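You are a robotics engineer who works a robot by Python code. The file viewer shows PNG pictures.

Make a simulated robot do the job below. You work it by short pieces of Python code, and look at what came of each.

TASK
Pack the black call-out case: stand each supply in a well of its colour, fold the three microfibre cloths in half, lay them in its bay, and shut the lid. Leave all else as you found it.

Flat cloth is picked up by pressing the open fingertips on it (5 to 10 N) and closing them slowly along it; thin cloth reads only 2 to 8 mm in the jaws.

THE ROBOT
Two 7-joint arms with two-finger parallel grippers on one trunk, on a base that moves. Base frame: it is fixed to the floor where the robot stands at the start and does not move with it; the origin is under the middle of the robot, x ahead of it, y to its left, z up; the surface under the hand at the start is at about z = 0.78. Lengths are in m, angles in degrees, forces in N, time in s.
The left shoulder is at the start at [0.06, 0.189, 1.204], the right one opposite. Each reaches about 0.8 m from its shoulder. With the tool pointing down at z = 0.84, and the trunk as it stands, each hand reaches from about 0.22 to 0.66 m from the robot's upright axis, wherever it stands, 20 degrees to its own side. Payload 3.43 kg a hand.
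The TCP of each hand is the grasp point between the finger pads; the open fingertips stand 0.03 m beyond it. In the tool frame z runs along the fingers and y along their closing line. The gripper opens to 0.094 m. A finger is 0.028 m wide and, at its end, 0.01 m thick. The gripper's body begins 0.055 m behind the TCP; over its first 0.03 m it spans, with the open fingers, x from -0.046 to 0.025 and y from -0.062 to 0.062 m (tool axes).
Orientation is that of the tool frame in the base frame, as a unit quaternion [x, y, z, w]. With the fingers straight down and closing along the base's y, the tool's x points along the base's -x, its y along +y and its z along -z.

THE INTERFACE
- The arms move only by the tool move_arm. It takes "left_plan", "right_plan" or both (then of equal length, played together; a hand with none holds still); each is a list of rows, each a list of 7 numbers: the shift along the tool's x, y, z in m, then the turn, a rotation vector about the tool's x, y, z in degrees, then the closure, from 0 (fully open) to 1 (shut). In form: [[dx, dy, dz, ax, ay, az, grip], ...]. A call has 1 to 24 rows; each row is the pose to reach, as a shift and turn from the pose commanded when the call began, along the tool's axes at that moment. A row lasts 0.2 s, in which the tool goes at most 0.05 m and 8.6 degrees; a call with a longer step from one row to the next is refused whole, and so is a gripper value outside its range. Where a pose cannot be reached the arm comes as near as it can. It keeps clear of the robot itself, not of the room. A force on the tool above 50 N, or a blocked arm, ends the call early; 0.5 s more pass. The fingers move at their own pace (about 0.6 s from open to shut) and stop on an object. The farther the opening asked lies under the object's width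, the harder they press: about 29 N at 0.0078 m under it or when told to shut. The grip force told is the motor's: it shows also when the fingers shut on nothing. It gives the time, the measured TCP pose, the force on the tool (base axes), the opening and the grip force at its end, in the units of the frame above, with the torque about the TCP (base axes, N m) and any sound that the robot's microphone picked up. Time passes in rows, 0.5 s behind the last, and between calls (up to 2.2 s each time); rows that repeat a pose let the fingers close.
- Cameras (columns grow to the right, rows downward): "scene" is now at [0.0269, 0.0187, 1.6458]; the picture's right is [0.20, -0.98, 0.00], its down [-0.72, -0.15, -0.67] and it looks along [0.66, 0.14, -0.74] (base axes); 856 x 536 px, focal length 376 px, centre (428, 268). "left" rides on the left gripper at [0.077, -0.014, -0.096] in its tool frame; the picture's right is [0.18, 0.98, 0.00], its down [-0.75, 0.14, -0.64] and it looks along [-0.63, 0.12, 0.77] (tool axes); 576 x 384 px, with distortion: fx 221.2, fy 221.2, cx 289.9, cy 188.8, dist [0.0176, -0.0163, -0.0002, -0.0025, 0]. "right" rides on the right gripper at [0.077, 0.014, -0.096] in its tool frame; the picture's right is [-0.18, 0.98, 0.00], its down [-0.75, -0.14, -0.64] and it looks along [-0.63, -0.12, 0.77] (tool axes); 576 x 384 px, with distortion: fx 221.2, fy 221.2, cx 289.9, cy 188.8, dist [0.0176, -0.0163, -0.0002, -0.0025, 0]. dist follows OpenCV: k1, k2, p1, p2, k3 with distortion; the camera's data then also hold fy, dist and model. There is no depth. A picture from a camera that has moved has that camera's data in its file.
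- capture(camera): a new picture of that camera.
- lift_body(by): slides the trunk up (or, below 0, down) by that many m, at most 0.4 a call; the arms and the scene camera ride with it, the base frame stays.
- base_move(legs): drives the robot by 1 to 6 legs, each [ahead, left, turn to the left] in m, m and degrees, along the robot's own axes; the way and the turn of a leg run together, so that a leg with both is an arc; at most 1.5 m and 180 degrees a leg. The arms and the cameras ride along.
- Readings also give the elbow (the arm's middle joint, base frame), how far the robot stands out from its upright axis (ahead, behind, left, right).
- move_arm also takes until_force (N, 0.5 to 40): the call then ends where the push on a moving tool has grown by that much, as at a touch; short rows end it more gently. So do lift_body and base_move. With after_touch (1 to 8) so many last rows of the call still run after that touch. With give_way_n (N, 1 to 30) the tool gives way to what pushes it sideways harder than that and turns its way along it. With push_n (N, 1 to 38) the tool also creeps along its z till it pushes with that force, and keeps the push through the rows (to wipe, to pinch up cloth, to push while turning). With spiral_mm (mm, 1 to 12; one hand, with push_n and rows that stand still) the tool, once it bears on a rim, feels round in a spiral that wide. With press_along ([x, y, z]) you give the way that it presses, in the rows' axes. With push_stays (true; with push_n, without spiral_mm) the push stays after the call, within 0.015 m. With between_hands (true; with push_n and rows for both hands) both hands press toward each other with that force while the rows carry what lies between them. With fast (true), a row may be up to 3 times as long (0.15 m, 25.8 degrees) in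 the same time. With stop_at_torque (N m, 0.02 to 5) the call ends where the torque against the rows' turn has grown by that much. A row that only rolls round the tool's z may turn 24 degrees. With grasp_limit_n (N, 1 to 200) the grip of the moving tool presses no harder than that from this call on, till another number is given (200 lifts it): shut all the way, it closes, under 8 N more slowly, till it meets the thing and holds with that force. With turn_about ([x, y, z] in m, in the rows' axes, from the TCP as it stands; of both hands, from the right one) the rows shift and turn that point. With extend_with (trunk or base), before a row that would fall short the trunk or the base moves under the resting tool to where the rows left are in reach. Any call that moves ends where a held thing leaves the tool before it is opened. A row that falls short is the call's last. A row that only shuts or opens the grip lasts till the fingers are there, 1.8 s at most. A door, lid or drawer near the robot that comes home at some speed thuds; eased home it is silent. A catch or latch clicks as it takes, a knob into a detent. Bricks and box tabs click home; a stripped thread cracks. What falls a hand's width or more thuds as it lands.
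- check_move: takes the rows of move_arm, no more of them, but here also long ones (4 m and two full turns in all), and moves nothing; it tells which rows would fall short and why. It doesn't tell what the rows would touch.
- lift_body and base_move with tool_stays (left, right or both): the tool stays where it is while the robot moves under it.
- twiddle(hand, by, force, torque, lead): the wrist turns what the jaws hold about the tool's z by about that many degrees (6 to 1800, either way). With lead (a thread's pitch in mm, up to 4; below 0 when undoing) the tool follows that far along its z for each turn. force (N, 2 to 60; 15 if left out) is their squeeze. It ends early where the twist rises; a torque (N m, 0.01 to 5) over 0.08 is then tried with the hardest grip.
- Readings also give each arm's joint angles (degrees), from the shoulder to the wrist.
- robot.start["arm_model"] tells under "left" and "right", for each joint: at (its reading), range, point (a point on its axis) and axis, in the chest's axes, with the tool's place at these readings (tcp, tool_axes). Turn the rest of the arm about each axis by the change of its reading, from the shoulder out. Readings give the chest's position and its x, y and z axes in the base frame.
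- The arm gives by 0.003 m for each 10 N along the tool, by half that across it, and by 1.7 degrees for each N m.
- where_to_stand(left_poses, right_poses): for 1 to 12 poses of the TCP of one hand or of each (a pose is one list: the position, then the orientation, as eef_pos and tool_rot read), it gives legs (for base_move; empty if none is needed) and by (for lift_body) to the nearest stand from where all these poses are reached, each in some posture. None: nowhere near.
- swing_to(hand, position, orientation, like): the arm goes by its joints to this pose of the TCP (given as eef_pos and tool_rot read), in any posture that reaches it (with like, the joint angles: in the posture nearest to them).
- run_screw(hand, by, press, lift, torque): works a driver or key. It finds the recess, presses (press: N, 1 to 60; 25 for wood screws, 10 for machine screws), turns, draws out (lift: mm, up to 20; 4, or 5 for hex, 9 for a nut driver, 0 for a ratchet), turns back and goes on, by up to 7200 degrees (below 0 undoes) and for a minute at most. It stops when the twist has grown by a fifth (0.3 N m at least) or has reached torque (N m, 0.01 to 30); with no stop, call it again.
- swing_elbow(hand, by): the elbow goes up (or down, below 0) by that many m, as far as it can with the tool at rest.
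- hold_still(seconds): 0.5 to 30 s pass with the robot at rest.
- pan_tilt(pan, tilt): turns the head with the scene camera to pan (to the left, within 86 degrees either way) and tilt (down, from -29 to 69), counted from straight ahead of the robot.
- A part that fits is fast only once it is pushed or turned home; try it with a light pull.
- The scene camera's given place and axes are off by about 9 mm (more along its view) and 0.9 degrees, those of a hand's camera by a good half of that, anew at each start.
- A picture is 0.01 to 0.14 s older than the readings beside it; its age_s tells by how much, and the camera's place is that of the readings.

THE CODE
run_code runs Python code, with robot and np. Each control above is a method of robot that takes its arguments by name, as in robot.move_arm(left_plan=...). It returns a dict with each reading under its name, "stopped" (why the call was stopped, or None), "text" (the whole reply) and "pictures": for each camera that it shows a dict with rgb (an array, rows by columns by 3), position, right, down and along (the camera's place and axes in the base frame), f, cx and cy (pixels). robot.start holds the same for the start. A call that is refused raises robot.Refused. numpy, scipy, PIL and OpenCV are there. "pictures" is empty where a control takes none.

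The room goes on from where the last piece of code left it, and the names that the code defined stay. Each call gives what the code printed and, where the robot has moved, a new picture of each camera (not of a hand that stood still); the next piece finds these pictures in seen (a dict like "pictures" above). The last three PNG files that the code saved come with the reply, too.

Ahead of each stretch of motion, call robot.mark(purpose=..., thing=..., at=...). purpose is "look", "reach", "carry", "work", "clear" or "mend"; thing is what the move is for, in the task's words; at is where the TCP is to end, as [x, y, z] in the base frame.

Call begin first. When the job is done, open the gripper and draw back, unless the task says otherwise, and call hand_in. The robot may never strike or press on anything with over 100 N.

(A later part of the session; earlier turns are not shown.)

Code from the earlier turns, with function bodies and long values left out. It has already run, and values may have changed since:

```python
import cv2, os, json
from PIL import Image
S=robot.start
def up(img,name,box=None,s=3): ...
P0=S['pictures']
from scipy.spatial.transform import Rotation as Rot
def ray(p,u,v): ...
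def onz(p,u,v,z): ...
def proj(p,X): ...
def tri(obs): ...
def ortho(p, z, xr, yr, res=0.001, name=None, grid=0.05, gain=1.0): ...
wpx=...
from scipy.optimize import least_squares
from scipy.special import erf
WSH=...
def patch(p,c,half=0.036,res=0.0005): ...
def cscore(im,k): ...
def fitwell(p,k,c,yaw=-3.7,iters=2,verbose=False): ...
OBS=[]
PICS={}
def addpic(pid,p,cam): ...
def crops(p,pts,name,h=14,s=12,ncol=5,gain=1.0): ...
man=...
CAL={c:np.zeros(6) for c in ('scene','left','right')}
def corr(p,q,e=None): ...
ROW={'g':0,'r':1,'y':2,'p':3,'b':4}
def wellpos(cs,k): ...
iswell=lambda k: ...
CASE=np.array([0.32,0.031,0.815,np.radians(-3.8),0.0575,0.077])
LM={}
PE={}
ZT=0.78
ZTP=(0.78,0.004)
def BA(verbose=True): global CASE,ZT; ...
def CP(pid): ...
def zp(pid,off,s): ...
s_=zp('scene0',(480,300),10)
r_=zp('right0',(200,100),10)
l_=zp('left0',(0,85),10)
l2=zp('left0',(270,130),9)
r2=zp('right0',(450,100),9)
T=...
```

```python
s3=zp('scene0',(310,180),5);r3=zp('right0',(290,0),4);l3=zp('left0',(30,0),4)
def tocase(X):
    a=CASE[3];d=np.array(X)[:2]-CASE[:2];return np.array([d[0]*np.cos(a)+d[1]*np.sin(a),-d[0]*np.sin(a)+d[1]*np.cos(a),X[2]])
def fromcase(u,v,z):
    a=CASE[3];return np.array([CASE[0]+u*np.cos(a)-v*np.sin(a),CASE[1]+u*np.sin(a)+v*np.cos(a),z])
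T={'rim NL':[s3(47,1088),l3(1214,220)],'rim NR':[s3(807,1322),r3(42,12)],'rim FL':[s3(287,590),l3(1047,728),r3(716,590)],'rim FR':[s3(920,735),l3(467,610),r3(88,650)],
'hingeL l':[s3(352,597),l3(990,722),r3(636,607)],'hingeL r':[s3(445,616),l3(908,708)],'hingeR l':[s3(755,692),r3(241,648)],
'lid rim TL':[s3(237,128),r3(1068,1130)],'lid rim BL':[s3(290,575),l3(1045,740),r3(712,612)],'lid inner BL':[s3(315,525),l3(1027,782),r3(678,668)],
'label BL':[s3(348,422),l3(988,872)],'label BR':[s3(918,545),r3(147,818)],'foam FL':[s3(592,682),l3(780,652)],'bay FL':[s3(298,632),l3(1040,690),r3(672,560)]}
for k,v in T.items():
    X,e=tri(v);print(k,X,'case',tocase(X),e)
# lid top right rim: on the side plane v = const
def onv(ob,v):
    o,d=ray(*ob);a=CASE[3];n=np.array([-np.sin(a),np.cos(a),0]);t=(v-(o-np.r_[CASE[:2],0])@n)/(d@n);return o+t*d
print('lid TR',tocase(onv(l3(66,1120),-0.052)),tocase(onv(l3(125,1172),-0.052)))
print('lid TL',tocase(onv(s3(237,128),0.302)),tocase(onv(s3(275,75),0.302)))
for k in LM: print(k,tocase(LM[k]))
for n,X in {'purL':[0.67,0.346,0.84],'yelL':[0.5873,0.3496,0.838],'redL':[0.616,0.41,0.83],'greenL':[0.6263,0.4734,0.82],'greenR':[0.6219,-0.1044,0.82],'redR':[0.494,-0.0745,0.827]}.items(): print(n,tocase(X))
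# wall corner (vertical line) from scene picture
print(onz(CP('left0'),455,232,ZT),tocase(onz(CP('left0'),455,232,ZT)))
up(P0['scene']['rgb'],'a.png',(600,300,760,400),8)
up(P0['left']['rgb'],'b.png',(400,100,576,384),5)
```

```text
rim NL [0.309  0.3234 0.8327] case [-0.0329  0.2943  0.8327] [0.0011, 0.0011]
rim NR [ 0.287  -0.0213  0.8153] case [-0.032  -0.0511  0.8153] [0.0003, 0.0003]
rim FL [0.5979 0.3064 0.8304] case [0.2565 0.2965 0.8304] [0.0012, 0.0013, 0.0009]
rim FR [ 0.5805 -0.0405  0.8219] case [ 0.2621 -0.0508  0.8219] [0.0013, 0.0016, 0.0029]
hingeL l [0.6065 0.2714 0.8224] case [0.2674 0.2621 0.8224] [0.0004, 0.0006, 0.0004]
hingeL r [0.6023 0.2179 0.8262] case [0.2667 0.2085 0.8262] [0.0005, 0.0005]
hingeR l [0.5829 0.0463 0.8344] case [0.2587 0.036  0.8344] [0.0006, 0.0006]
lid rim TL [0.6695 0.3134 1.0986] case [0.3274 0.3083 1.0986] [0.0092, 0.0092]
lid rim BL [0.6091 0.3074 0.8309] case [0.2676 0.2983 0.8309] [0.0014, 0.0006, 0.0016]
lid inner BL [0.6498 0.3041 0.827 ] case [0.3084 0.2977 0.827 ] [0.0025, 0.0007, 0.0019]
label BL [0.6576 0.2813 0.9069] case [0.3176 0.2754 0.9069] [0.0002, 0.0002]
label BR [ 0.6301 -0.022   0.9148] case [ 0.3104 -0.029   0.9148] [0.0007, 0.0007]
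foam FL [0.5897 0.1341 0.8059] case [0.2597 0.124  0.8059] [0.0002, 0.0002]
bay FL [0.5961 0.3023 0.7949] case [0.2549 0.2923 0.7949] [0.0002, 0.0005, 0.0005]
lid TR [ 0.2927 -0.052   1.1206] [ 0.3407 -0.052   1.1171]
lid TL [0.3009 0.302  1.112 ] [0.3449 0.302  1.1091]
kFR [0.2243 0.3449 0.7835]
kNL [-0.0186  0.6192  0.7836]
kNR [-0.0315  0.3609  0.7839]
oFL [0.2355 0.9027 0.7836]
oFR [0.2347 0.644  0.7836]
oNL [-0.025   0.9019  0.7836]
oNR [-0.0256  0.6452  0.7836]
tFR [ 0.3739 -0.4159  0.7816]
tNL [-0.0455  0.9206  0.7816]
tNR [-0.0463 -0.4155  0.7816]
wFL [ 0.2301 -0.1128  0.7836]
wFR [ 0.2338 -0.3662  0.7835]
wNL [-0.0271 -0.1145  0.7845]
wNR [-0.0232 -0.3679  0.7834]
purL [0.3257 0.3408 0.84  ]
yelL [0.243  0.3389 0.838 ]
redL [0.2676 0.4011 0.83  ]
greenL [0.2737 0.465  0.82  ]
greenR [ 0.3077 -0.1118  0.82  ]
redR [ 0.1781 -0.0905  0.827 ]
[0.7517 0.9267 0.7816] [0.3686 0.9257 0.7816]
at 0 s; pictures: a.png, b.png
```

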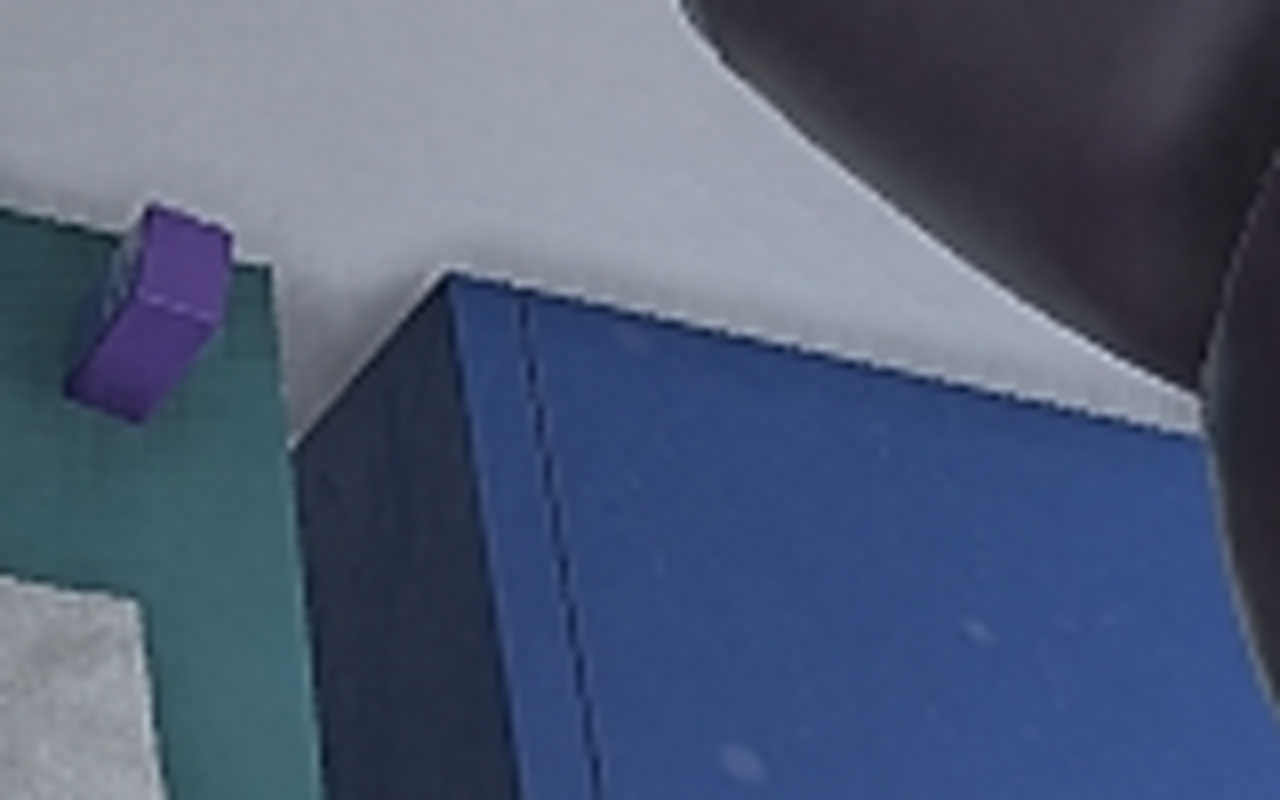

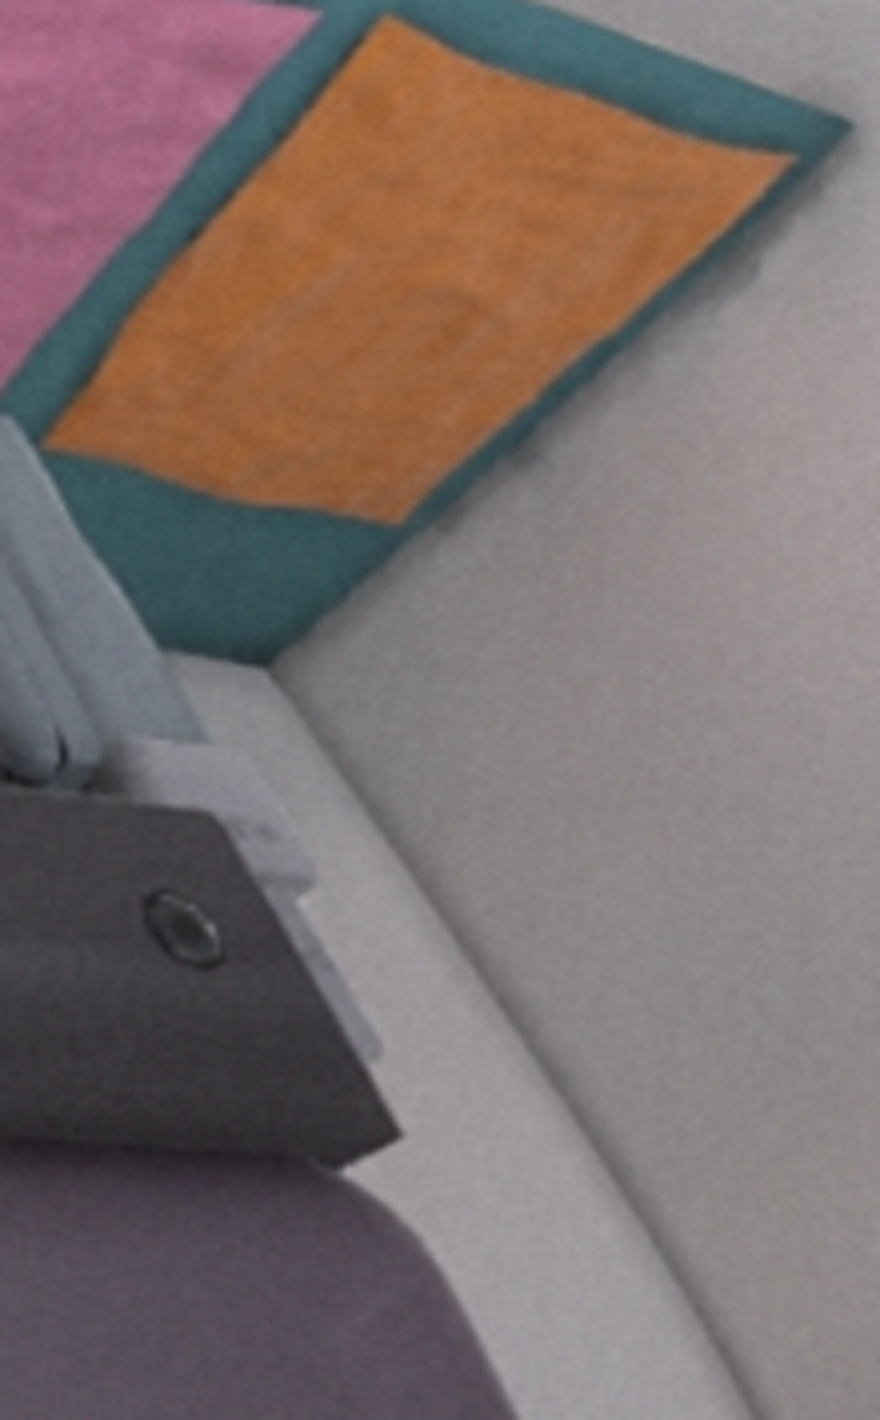

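```python
from scipy.spatial.transform import Slerp
from scipy.interpolate import BSpline
print(S['right_eef_pos'],S['right_tool_rot'])
# wall corner
def vline(p,a,b):
    o,d1=ray(p,*a);_,d2=ray(p,*b);n=np.cross(d1,d2);return o,n/np.linalg.norm(n)
A=[];B=[]
for p,a,b in ((CP('left0'),(455,234),(550,382)),(CP('scene0'),(66,2),(136,128))):
    o,n=vline(p,a,b);print(n);A.append(n[:2]);B.append(n@o-n[2]*1.0)
wc=np.linalg.solve(np.array(A),np.array(B));print('wall corner',wc,tocase(np.r_[wc,0]))
R0=Rot.from_quat([0,1,0,0])
def ori(yaw,pitch=0,roll=0): return Rot.from_euler('z',yaw,degrees=True)*Rot.from_euler('y',-pitch,degrees=True)*Rot.from_euler('x',roll,degrees=True)*R0
ST=dict(S)
def upd(r):
    for k,v in r.items():
        if k not in('pictures','text'): ST[k]=v
    return r
def pose(h): return np.array(ST[h+'_eef_pos'],float),Rot.from_quat(ST[h+'_tool_rot'])
def gboxes(h,w):
    s=1 if h=='right' else -1
    b=[]
    for g in(1,-1):
        b+=[((-0.009,g*w/2,0.015),(0.009,g*(w/2+0.01),0.03)),((-0.014,g*w/2,0.0),(0.014,g*(w/2+0.011),0.015)),((-0.014,g*w/2,-0.055),(0.014,g*(w/2+0.018),0.0))]
    b+=[((-0.046,-0.062,-0.085),(0.025,0.062,-0.055)),((-0.046,-0.062,-0.105),(0.036,0.062,-0.07)),((-0.044,-0.044,-0.25),(0.044,0.044,-0.105)),((0.065,s*0.015-0.018,-0.125),(0.102,s*0.015+0.018,-0.085))]
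    return b
def boxedges(lo,hi):
    c=np.array([[x,y,z] for x in(lo[0],hi[0]) for y in(lo[1],hi[1]) for z in(lo[2],hi[2])])
    return [(c[i],c[j]) for i in range(8) for j in range(i) if bin(i^j).count('1')==1]
def draw(p,polys,name=None,box=None,s=4,gain=1.0,col=(255,255,0)):
    img=p['rgb'];box=box or (0,0,img.shape[1],img.shape[0])
    box=(max(0,int(box[0])),max(0,int(box[1])),min(img.shape[1],int(box[2])),min(img.shape[0],int(box[3])))
    im=cv2.resize(img[box[1]:box[3],box[0]:box[2]],None,fx=s,fy=s,interpolation=cv2.INTER_CUBIC)
    im=np.clip(im.astype(float)*gain,0,255).astype(np.uint8)
    for P in polys:
        uv=(proj(p,P)-np.array(box[:2])+0.5)*s-0.5
        if np.abs(uv).max()<2e4: cv2.polylines(im,[np.round(uv*16).astype(np.int32)],False,col,1,cv2.LINE_AA,4)
    if name: Image.fromarray(im).save(name)
    return im
def gpolys(h,P,R,w): return [P+R.apply(np.linspace(a,b,6)) for lo,hi in gboxes(h,w) for a,b in boxedges(lo,hi)]
draw(CP('scene0'),gpolys('left',*pose('left'),0.094)+gpolys('right',*pose('right'),0.094),'a.png',(240,150,620,370),4,1.3)
draw(CP('right0'),gpolys('right',*pose('right'),0.094)[:84],'b.png',None,3)
draw(CP('left0'),gpolys('left',*pose('left'),0.094)[:84],'c.png',None,3)
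```

```text
[0.3488, -0.0491, 1.1725] [-0.001, 1.0, 0.001, 0.003]
[ 0.8063 -0.5915 -0.0079]
[-0.7683  0.6389  0.0395]
wall corner [0.8567 1.0608] [0.4644 1.0664 0.    ]
at 0 s; pictures: a.png, b.png, c.png
```

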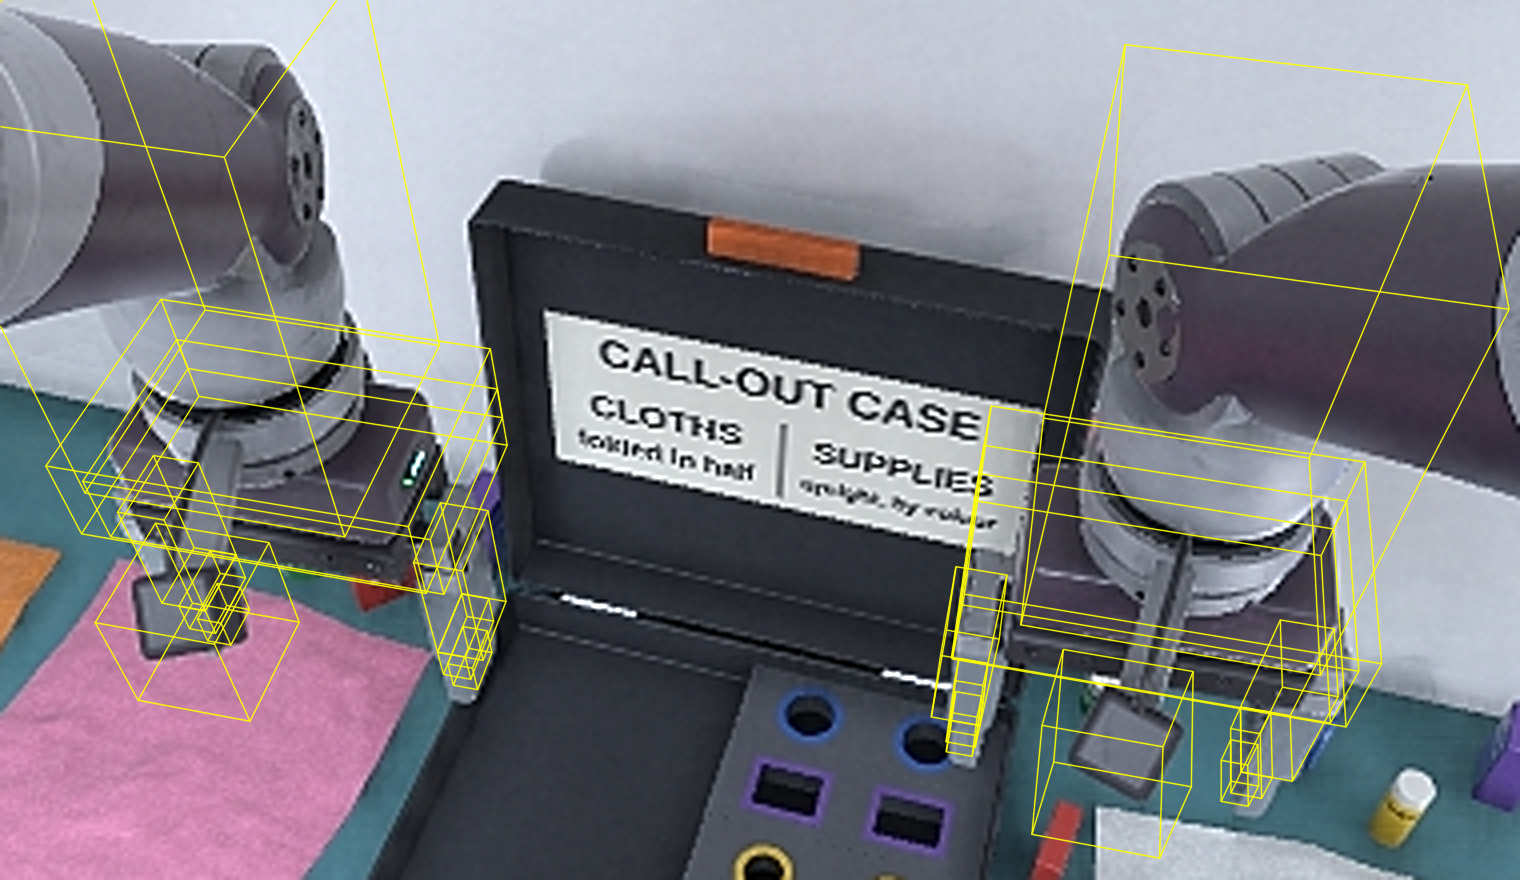

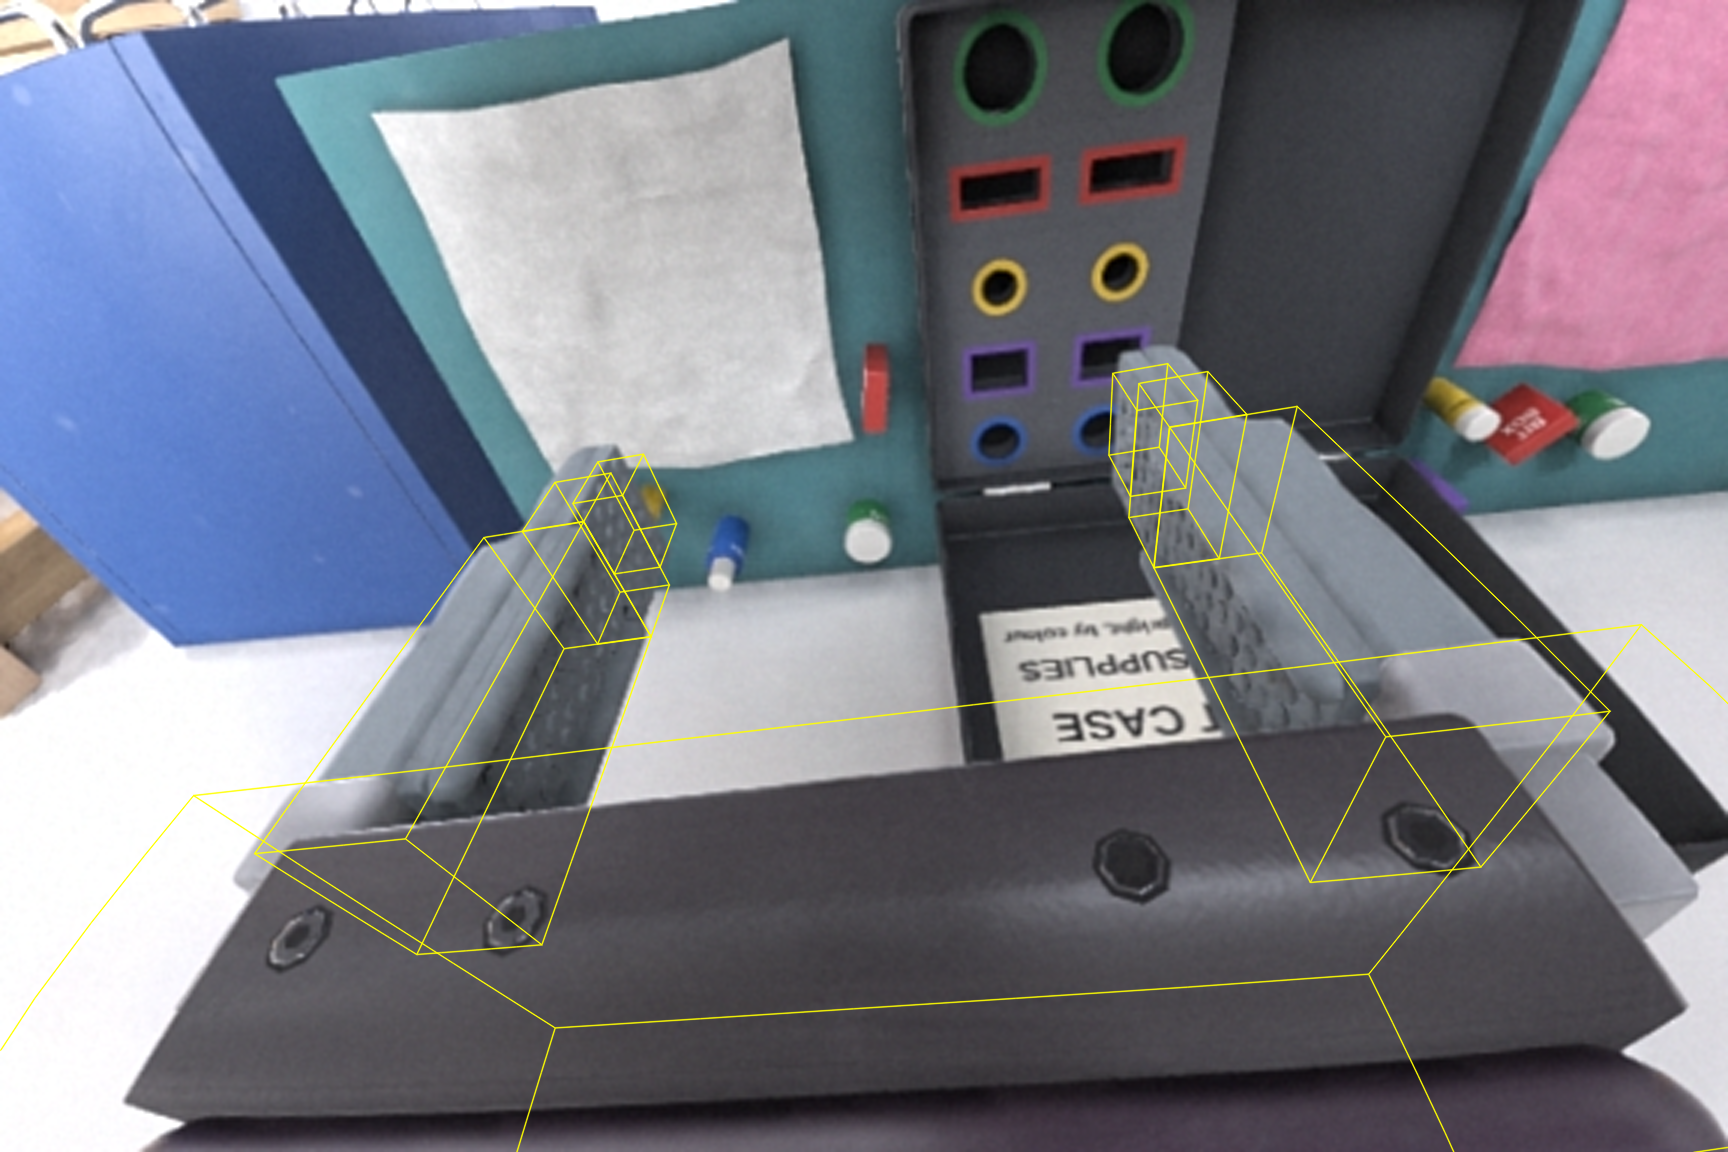

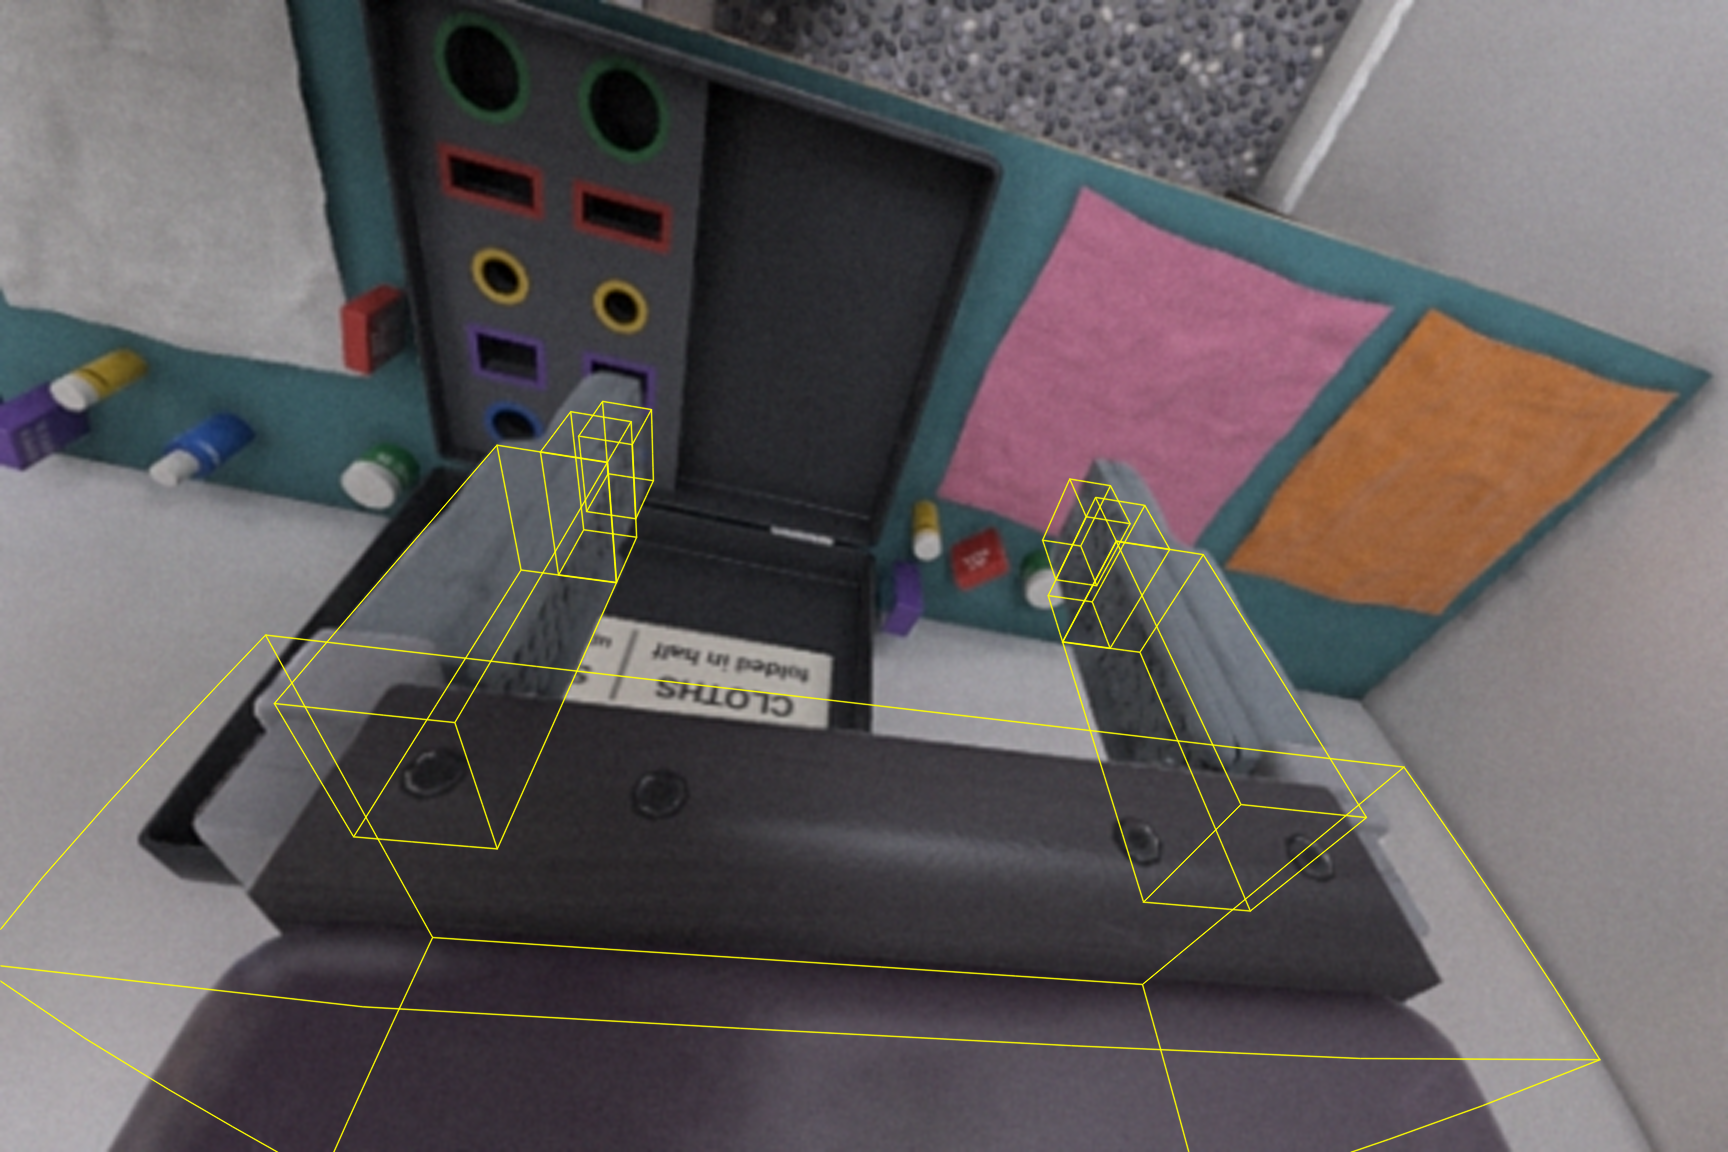

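```python
for uv in [(451,0),(420,62),(463,0),(428,68),(471,0),(431,71)]:
    print(uv,tocase(onz(CP('left0'),*uv,0.0)),tocase(onz(CP('left0'),*uv,0.08)))
crops(P0['right'],[(373,118),(371,161),(205,149),(222,183)],'a.png',h=16,s=13,ncol=4,gain=1.2)
crops(P0['left'],[(213,126),(215,169),(364,154),(351,184)],'b.png',h=16,s=13,ncol=4,gain=1.8)
crops(P0['scene'],[(355,323),(481,339),(553,352)],'c.png',h=16,s=13,ncol=4,gain=1.5)
```

```text
(451, 0) [-0.2765  0.8968  0.    ] [-0.2643  0.8533  0.08  ]
(420, 62) [-0.0254  0.9106  0.    ] [-0.0289  0.8662  0.08  ]
(463, 0) [-0.292   0.9492  0.    ] [-0.2788  0.9025  0.08  ]
(428, 68) [-0.0122  0.9679  0.    ] [-0.0166  0.92    0.08  ]
(471, 0) [-0.3025  0.9844  0.    ] [-0.2887  0.9354  0.08  ]
(431, 71) [-0.0041  0.9922 -0.    ] [-0.009   0.9427  0.08  ]
at 0 s; pictures: a.png, b.png, c.png
```

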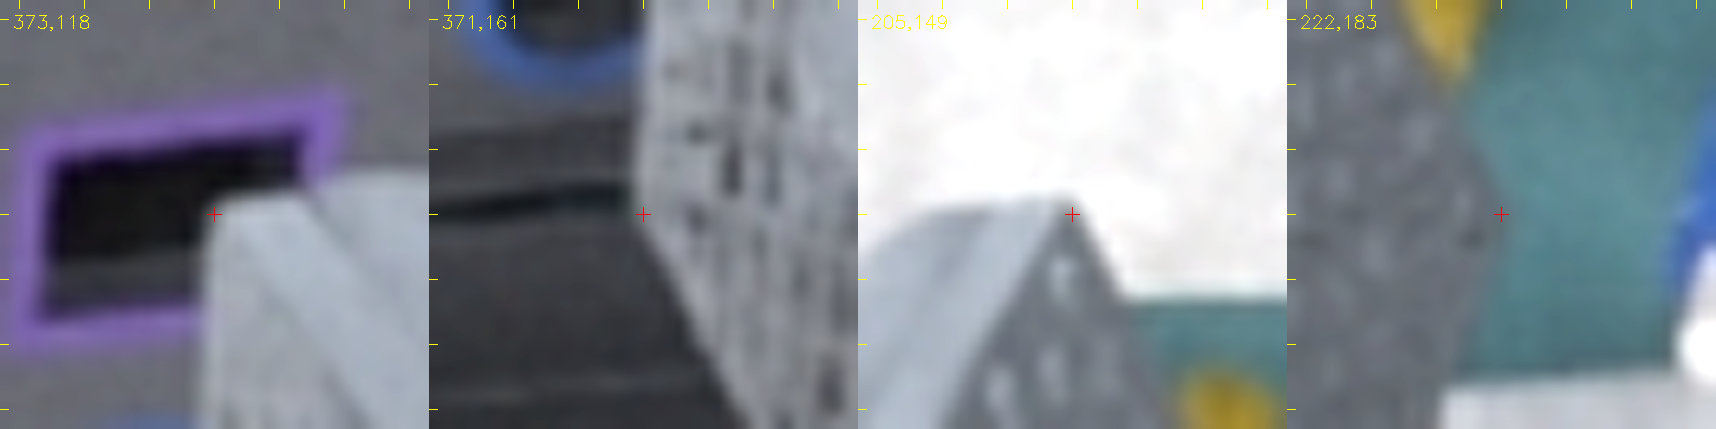

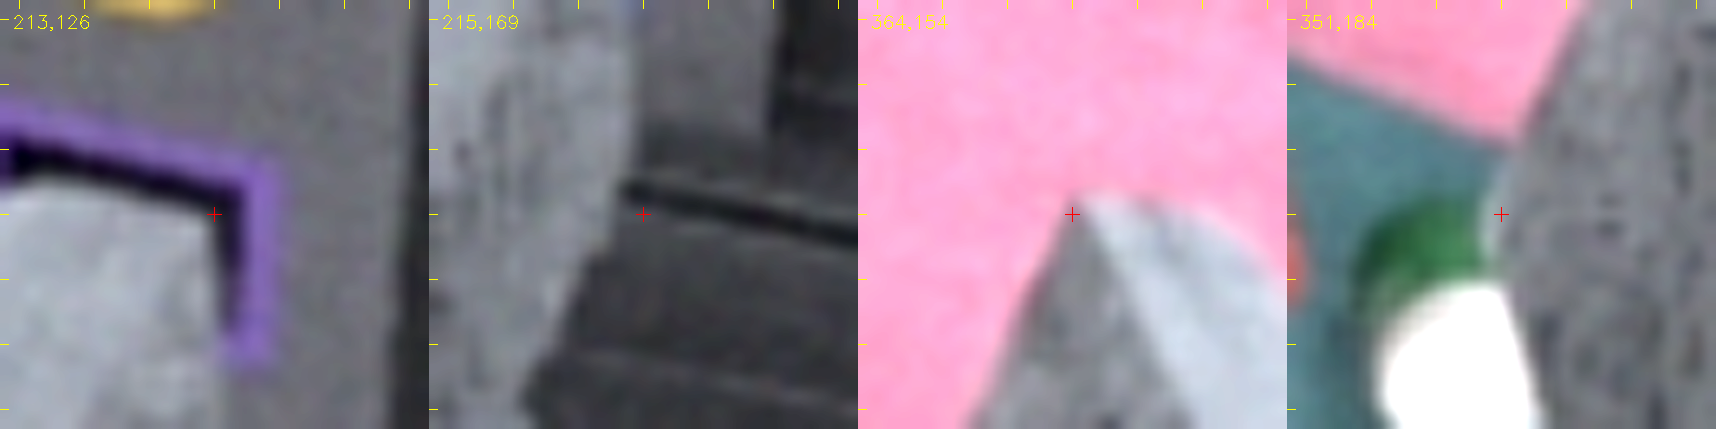

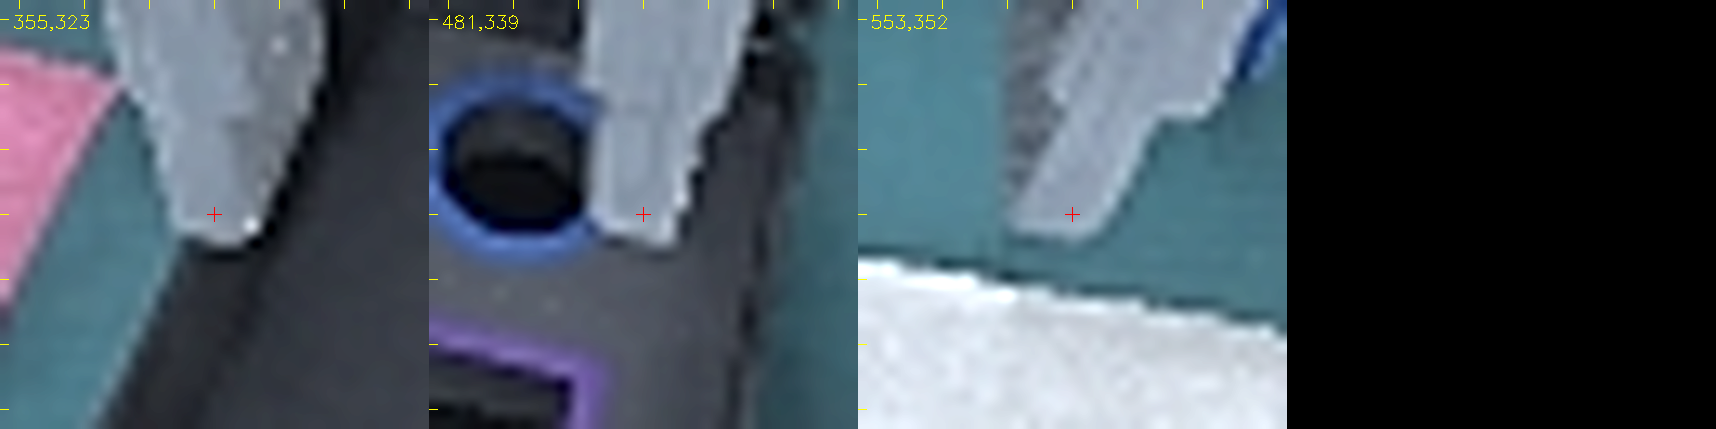

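```python
FOBS=[]  # (pid, hand, sx, sy, w, P, R, u, v)
Pr,Rr=pose('right');Pl,Rl=pose('left')
for sx,sy,u,v in [(1,1,372.7,117.0),(-1,1,370.2,161),(1,-1,204.8,147.3),(-1,-1,222.7,183)]: FOBS.append(('right0','right',sx,sy,0.0941,Pr,Rr,u,v))
for sx,sy,u,v in [(1,-1,212.8,125.8),(-1,-1,214.7,167),(1,1,364.2,152.3),(-1,1,349,184.5)]: FOBS.append(('left0','left',sx,sy,0.0941,Pl,Rl,u,v))
FOBS+=[('scene0','left',1,-1,0.0941,Pl,Rl,352.3,324.7),('scene0','right',1,1,0.0941,Pr,Rr,483.2,341.7),('scene0','right',1,-1,0.0941,Pr,Rr,548,353.3)]
FG=np.array([0.014,0.0,0.03])
def BA(verbose=True):
    global CASE,ZT,FG
    pids=sorted(set(o[0] for o in OBS));lms=sorted(set(o[1] for o in OBS if not iswell(o[1])))
    for k in lms:
        if k not in LM:
            o=[o for o in OBS if o[1]==k][0];LM[k]=onz(PICS[o[0]],o[2],o[3],0.78)
    cams=['scene','left','right']
    x0=np.r_[np.concatenate([CAL[c] for c in cams]),CASE,ZT,FG,np.concatenate([PE.get(p,np.zeros(6)) for p in pids]),np.concatenate([LM[k] for k in lms])]
    def un(x):
        cal={c:x[6*i:6*i+6] for i,c in enumerate(cams)};cs=x[18:24];zt=x[24];fg=x[25:28]
        pe={p:x[28+6*i:34+6*i] for i,p in enumerate(pids)};n=28+6*len(pids)
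        lm={k:x[n+3*i:n+3*i+3] for i,k in enumerate(lms)};return cal,cs,zt,fg,pe,lm
    byp={p:[o for o in OBS if o[0]==p] for p in pids}
    def f(x,rep=False):
        cal,cs,zt,fg,pe,lm=un(x);r=[]
        for p in pids:
            cam=PICS[p]['cam'];pp=corr(PICS[p],cal[cam],pe[p])
            X=np.array([wellpos(cs,o[1]) if iswell(o[1]) else lm[o[1]] for o in byp[p]])
            d=proj(pp,X)-np.array([o[2:4] for o in byp[p]])
            if rep: print(p,'rms px %.2f'%np.sqrt((d**2).mean()),'pose err mm/deg',np.round(pe[p][:3]*1000,1),np.round(np.degrees(pe[p][3:]),2))
            r.append((d/np.array([o[4] for o in byp[p]])[:,None]).ravel())
            sp=PICS[p].get('sp',0.002)
            r.append(pe[p]/np.r_[[sp]*3,[np.radians(PICS[p].get('sr',0.3))]*3])
        for pid,h,sx,sy,w,P,R,u,v in FOBS:
            cam=PICS[pid]['cam'];pp=corr(PICS[pid],cal[cam],pe[pid] if cam=='scene' else None)
            d=proj(pp,P+R.apply([sx*fg[0],sy*(w/2+fg[1]),fg[2]]))[0]-[u,v]
            if rep=='f': print(pid,sx,sy,d)
            r.append(d/(2.0 if cam=='scene' else (0.7 if sx>0 else 1.2)))
        r.append((fg-[0.014,0,0.03])/[0.002,0.0005,0.0007])
        for c in cams:
            s=1 if c=='scene' else 0.55
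            r.append(cal[c]/np.r_[[0.005*s]*2,0.008*s,[np.radians(0.6*s)]*3])
        r.append([(zt-ZTP[0])/ZTP[1]])
        for k in lms:
            if k[0] in 'wko': r.append([(lm[k][2]-zt-0.002)/0.002])
            if k[0]=='t': r.append([(lm[k][2]-zt)/0.0005])
        return np.concatenate(r)
    res=least_squares(f,x0,x_scale='jac',loss='soft_l1',f_scale=2.5)
    cal,cs,zt,fg,pe,lm=un(res.x);CAL.update(cal);CASE=cs.copy();ZT=zt;FG=fg.copy();PE.update(pe);LM.update(lm)
    if verbose:
        f(res.x,verbose)
        for c in cams: print(c,np.round(CAL[c][:3]*1000,1),np.round(np.degrees(CAL[c][3:]),2))
        print('case',CASE,np.degrees(CASE[3]),'zt',ZT,'fg',FG)
OLDCASE=CASE.copy()
BA('f')
for k,v in {'green R':[(893,808),(1228,765)],'blue R':[(398,942),(543,735)]}.items(): print(k,tri([r_(*v[0]),l_(*v[1])]))

def dense(P0_,R0_,g0,wps,blend=0.04):
    # wps: list of (P,R,g); polyline with rounded corners; rotation and grip are spread along it
    Ps=[P0_]+[np.array(w[0],float) for w in wps];Rs=[R0_]+[w[1] for w in wps];gs=[g0]+[w[2] for w in wps]
    out=[]
    for i in range(len(wps)):
        L=max(np.linalg.norm(Ps[i+1]-Ps[i])/0.04,np.degrees((Rs[i].inv()*Rs[i+1]).magnitude())/7.5,0.05)
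        n=max(2,int(L*40));t=np.arange(n)/n
        sl=Slerp([0,1],Rot.concatenate([Rs[i],Rs[i+1]]))(t)
        q=sl.as_quat()
        out.append(np.c_[Ps[i]+t[:,None]*(Ps[i+1]-Ps[i]),q,gs[i]+t*(gs[i+1]-gs[i])])
    out.append(np.r_[Ps[-1],Rs[-1].as_quat(),gs[-1]][None]);D=np.vstack(out)
    for i in range(1,len(D)):
        if D[i,3:7]@D[i-1,3:7]<0: D[i,3:7]*=-1
    k=min(int(blend/0.001),len(D)-1)
    if k>1 and len(wps)>1:
        ker=np.hanning(2*k+1);ker/=ker.sum()
        E=np.vstack([2*D[0]-D[k:0:-1],D,2*D[-1]-D[-2:-k-2:-1]])
        D=np.stack([np.convolve(E[:,j],ker,'valid') for j in range(8)],1)
    return D
def timing(Ds,v,w,n=None,ease=(1,1)):
    # Ds: dense paths (resampled to a common index); returns fractional indices of rows
    N=400;E=[np.stack([np.interp(np.linspace(0,len(D)-1,N),np.arange(len(D)),D[:,j]) for j in range(8)],1) for D in Ds]
    ds=np.zeros(N-1)
    for D in E:
        R=Rot.from_quat(D[:,3:7]);ds=np.maximum(ds,np.maximum(np.linalg.norm(np.diff(D[:,:3],axis=0),axis=1)/v,np.degrees((R[:-1].inv()*R[1:]).magnitude())/w))
    s=np.r_[0,np.cumsum(ds+1e-9)];L=s[-1]
    for m in range(n or 1,200):
        wt=np.ones(m)
        if m>=3:
            if ease[0]: wt[0]=0.45;wt[1]=min(wt[1],0.85)
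            if ease[1]: wt[-1]=0.35;wt[-2]=min(wt[-2],0.75)
        if wt.sum()>=L: break
    c=np.cumsum(wt)/wt.sum()*L
    return [np.stack([np.interp(c,s,D[:,j]) for j in range(8)],1) for D in E]
def torows(h,Q):
    P,R=pose(h)
    return [list(map(float,np.r_[R.inv().apply(q[:3]-P),np.degrees((R.inv()*Rot.from_quat(q[3:7])).as_rotvec()),np.clip(q[7],0,1)])) for q in Q]
GRIP={'left':0.0,'right':0.0}
gw=lambda w:float(np.clip(1-w/0.094,0,1))
def plan(v=0.042,w=7.8,n=None,blend=0.04,ease=(1,1),**hands):
    hs=list(hands);Ds=[dense(*pose(h),GRIP[h],[(p,r,GRIP[h] if g is None else g) for p,r,g in hands[h]],blend) for h in hs]
    Qs=timing(Ds,v,w,n,ease);return dict(zip(hs,Qs))
def show(r,hs=('left','right')):
    print('t',r.get('time_s'),'stopped:',r.get('stopped'))
    for h in hs:
        print(h,r[h+'_eef_pos'],r[h+'_tool_rot'],'F',r[h+'_wrist_force'],'w',r[h+'_grip_width'],'gf',r[h+'_grasp_force'],'q',r[h+'_joint angles'])
    known=('time_s','left_','right_','trunk travel','robot x','stands out','chest','head pan')
    for l in r['text'].split('\n'):
        if not l.startswith(known): print('  >',l)
LAST={}
def run(Qs,verbose=True,**kw):
    n=len(next(iter(Qs.values())));k=int(np.ceil(n/24));b=[int(round(i*n/k)) for i in range(k+1)]
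    for i in range(k):
        r=upd(robot.move_arm(**{h+'_plan':torows(h,Q[b[i]:b[i+1]]) for h,Q in Qs.items()},**kw))
        for h,Q in Qs.items(): GRIP[h]=float(Q[b[i+1]-1][7])
        LAST.update(r['pictures'])
        if r['stopped']: break
    if verbose:
        show(r,tuple(Qs))
        for h,Q in Qs.items():
            P,R=pose(h);print('  err mm',np.round((P-Q[-1][:3])*1000,1),'deg',np.round(np.degrees((R*Rot.from_quat(Q[-1][3:7]).inv()).as_rotvec()),2),'chest z',ST['chest position'][2])
    return r
def chk(**hands):
    r=robot.check_move(**{h+'_plan':torows(h,[np.r_[p,R.as_quat(),0.5] for p,R in L]) for h,L in hands.items()})
    return r['text']
def tcp_for(G,R,d=0.02): return np.array(G)-R.apply([0,0,d])
def ab(P,dz): return np.array(P)+[0,0,dz]
for name,G,R in [('blue',[0.6146,-0.2273,0.823],ori(-4,20)),('bR',ab(wellpos(CASE,'bR'),0.02),ori(-4,20)),('bL',ab(wellpos(CASE,'bL'),0.02),ori(-4,20)),('purple',[0.618,-0.356,0.825],ori(-15,20)),('pR',ab(wellpos(CASE,'pR'),0.02),ori(86,20)),('green',[0.622,-0.104,0.815],ori(35,20)),('gR',ab(wellpos(CASE,'gR'),0.015),ori(0,20)),('rR',ab(wellpos(CASE,'rR'),0.015),ori(86,15))]:
    P=tcp_for(G,R);print(name,P,chk(right=[(ab(P,0.08),R),(P,R)]))
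```

```text
left0 rms px 0.09 pose err mm/deg [-0.7  0.4  0.8] [0.05 0.13 0.03]
right0 rms px 0.09 pose err mm/deg [1.3 0.4 0. ] [-0.1  -0.13 -0.06]
scene0 rms px 0.12 pose err mm/deg [-0.   0.4 -0.4] [-0.08  0.09 -0.02]
right0 1 1 [-0.1806  0.1678]
right0 -1 1 [0.0353 0.0061]
right0 1 -1 [-0.0074 -0.512 ]
right0 -1 -1 [0.4771 0.6929]
left0 1 -1 [0.129  0.4659]
left0 -1 -1 [-0.2412 -1.7555]
left0 1 1 [-0.0367 -0.2723]
left0 -1 1 [-0.104   0.7791]
scene0 1 -1 [-0.6472 -1.0446]
scene0 1 1 [-0.2888 -0.0936]
scene0 1 -1 [-0.7928 -0.0624]
scene [-2.8  1.5  5.7] [-0.42  0.21 -0.11]
left [ 0.9 -0.9  0.3] [0.18 0.1  0.05]
right [-0.2 -1.1 14.8] [-0.12 -0.18  0.11]
case [ 0.3248  0.029   0.8049 -0.0674  0.0577  0.0777] -3.8601272032999385 zt 0.7795057144393203 fg [0.014  0.0006 0.0297]
green R (array([ 0.6231, -0.1028,  0.8172]), [0.0006, 0.0006])
blue R (array([ 0.6157, -0.2253,  0.8506]), [0.0005, 0.0005])
blue [ 0.6078 -0.2268  0.8418] every row is in reach
bR [0.5483 0.0139 0.8437] every row is in reach
bL [0.5535 0.0914 0.8437] every row is in reach
purple [ 0.6114 -0.3542  0.8438] every row is in reach
pR [0.4971 0.0105 0.8437] every row is in reach
green [ 0.6164 -0.1079  0.8338] every row is in reach
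gR [0.3179 0.029  0.8387] every row is in reach
rR [0.382  0.0199 0.8392] every row is in reach
at 0 s; pictures: scene
```

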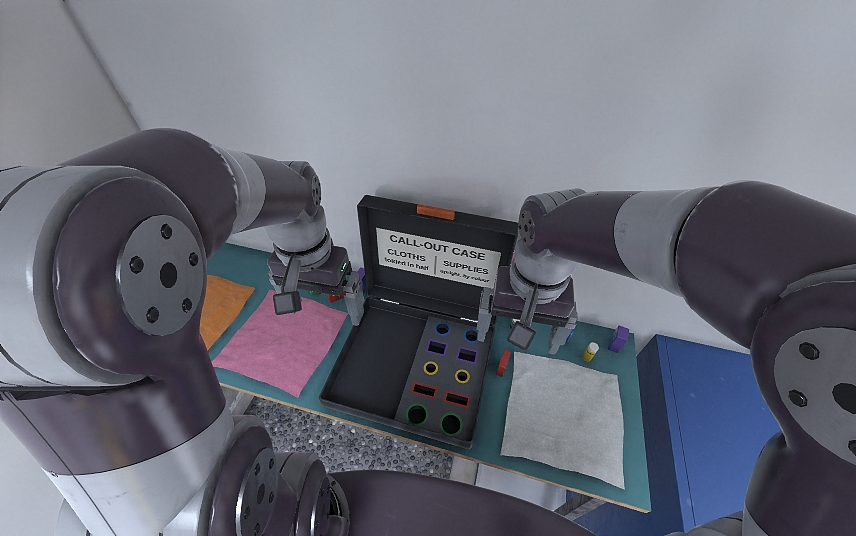

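```python
Rb=ori(-4,20);Gb=np.array([0.6157,-0.2253,0.820]);Pb=tcp_for(Gb,Rb)
pre=Pb+[-0.015,0,0.06]
robot.mark(purpose='reach',thing='blue supply (bottle)',at=list(map(float,Pb)))
Q=plan(right=[(pre+[-0.03,0.01,0.06],Rb,gw(0.055)),(pre,Rb,gw(0.055))])
print(len(Q['right']))
r=run(Q)
```

```text
12
t 3.2 stopped: None
right [0.5945, -0.2254, 0.8993] [0.034, 0.984, -0.005, 0.174] F [-0.7, -0.1, 0.0] w 0.054 gf 0.0 q [4.0, 55.1, 18.7, 74.5, 0.4, 11.5, -0.4]
  > right joints allow a turn about the tool's z of: [170.0, -170.0]
  err mm [ 0.6 -0.6  0.5] deg [ 0.11 -0.06  0.06] chest z 1.203
at 3 s; pictures: scene, right
```

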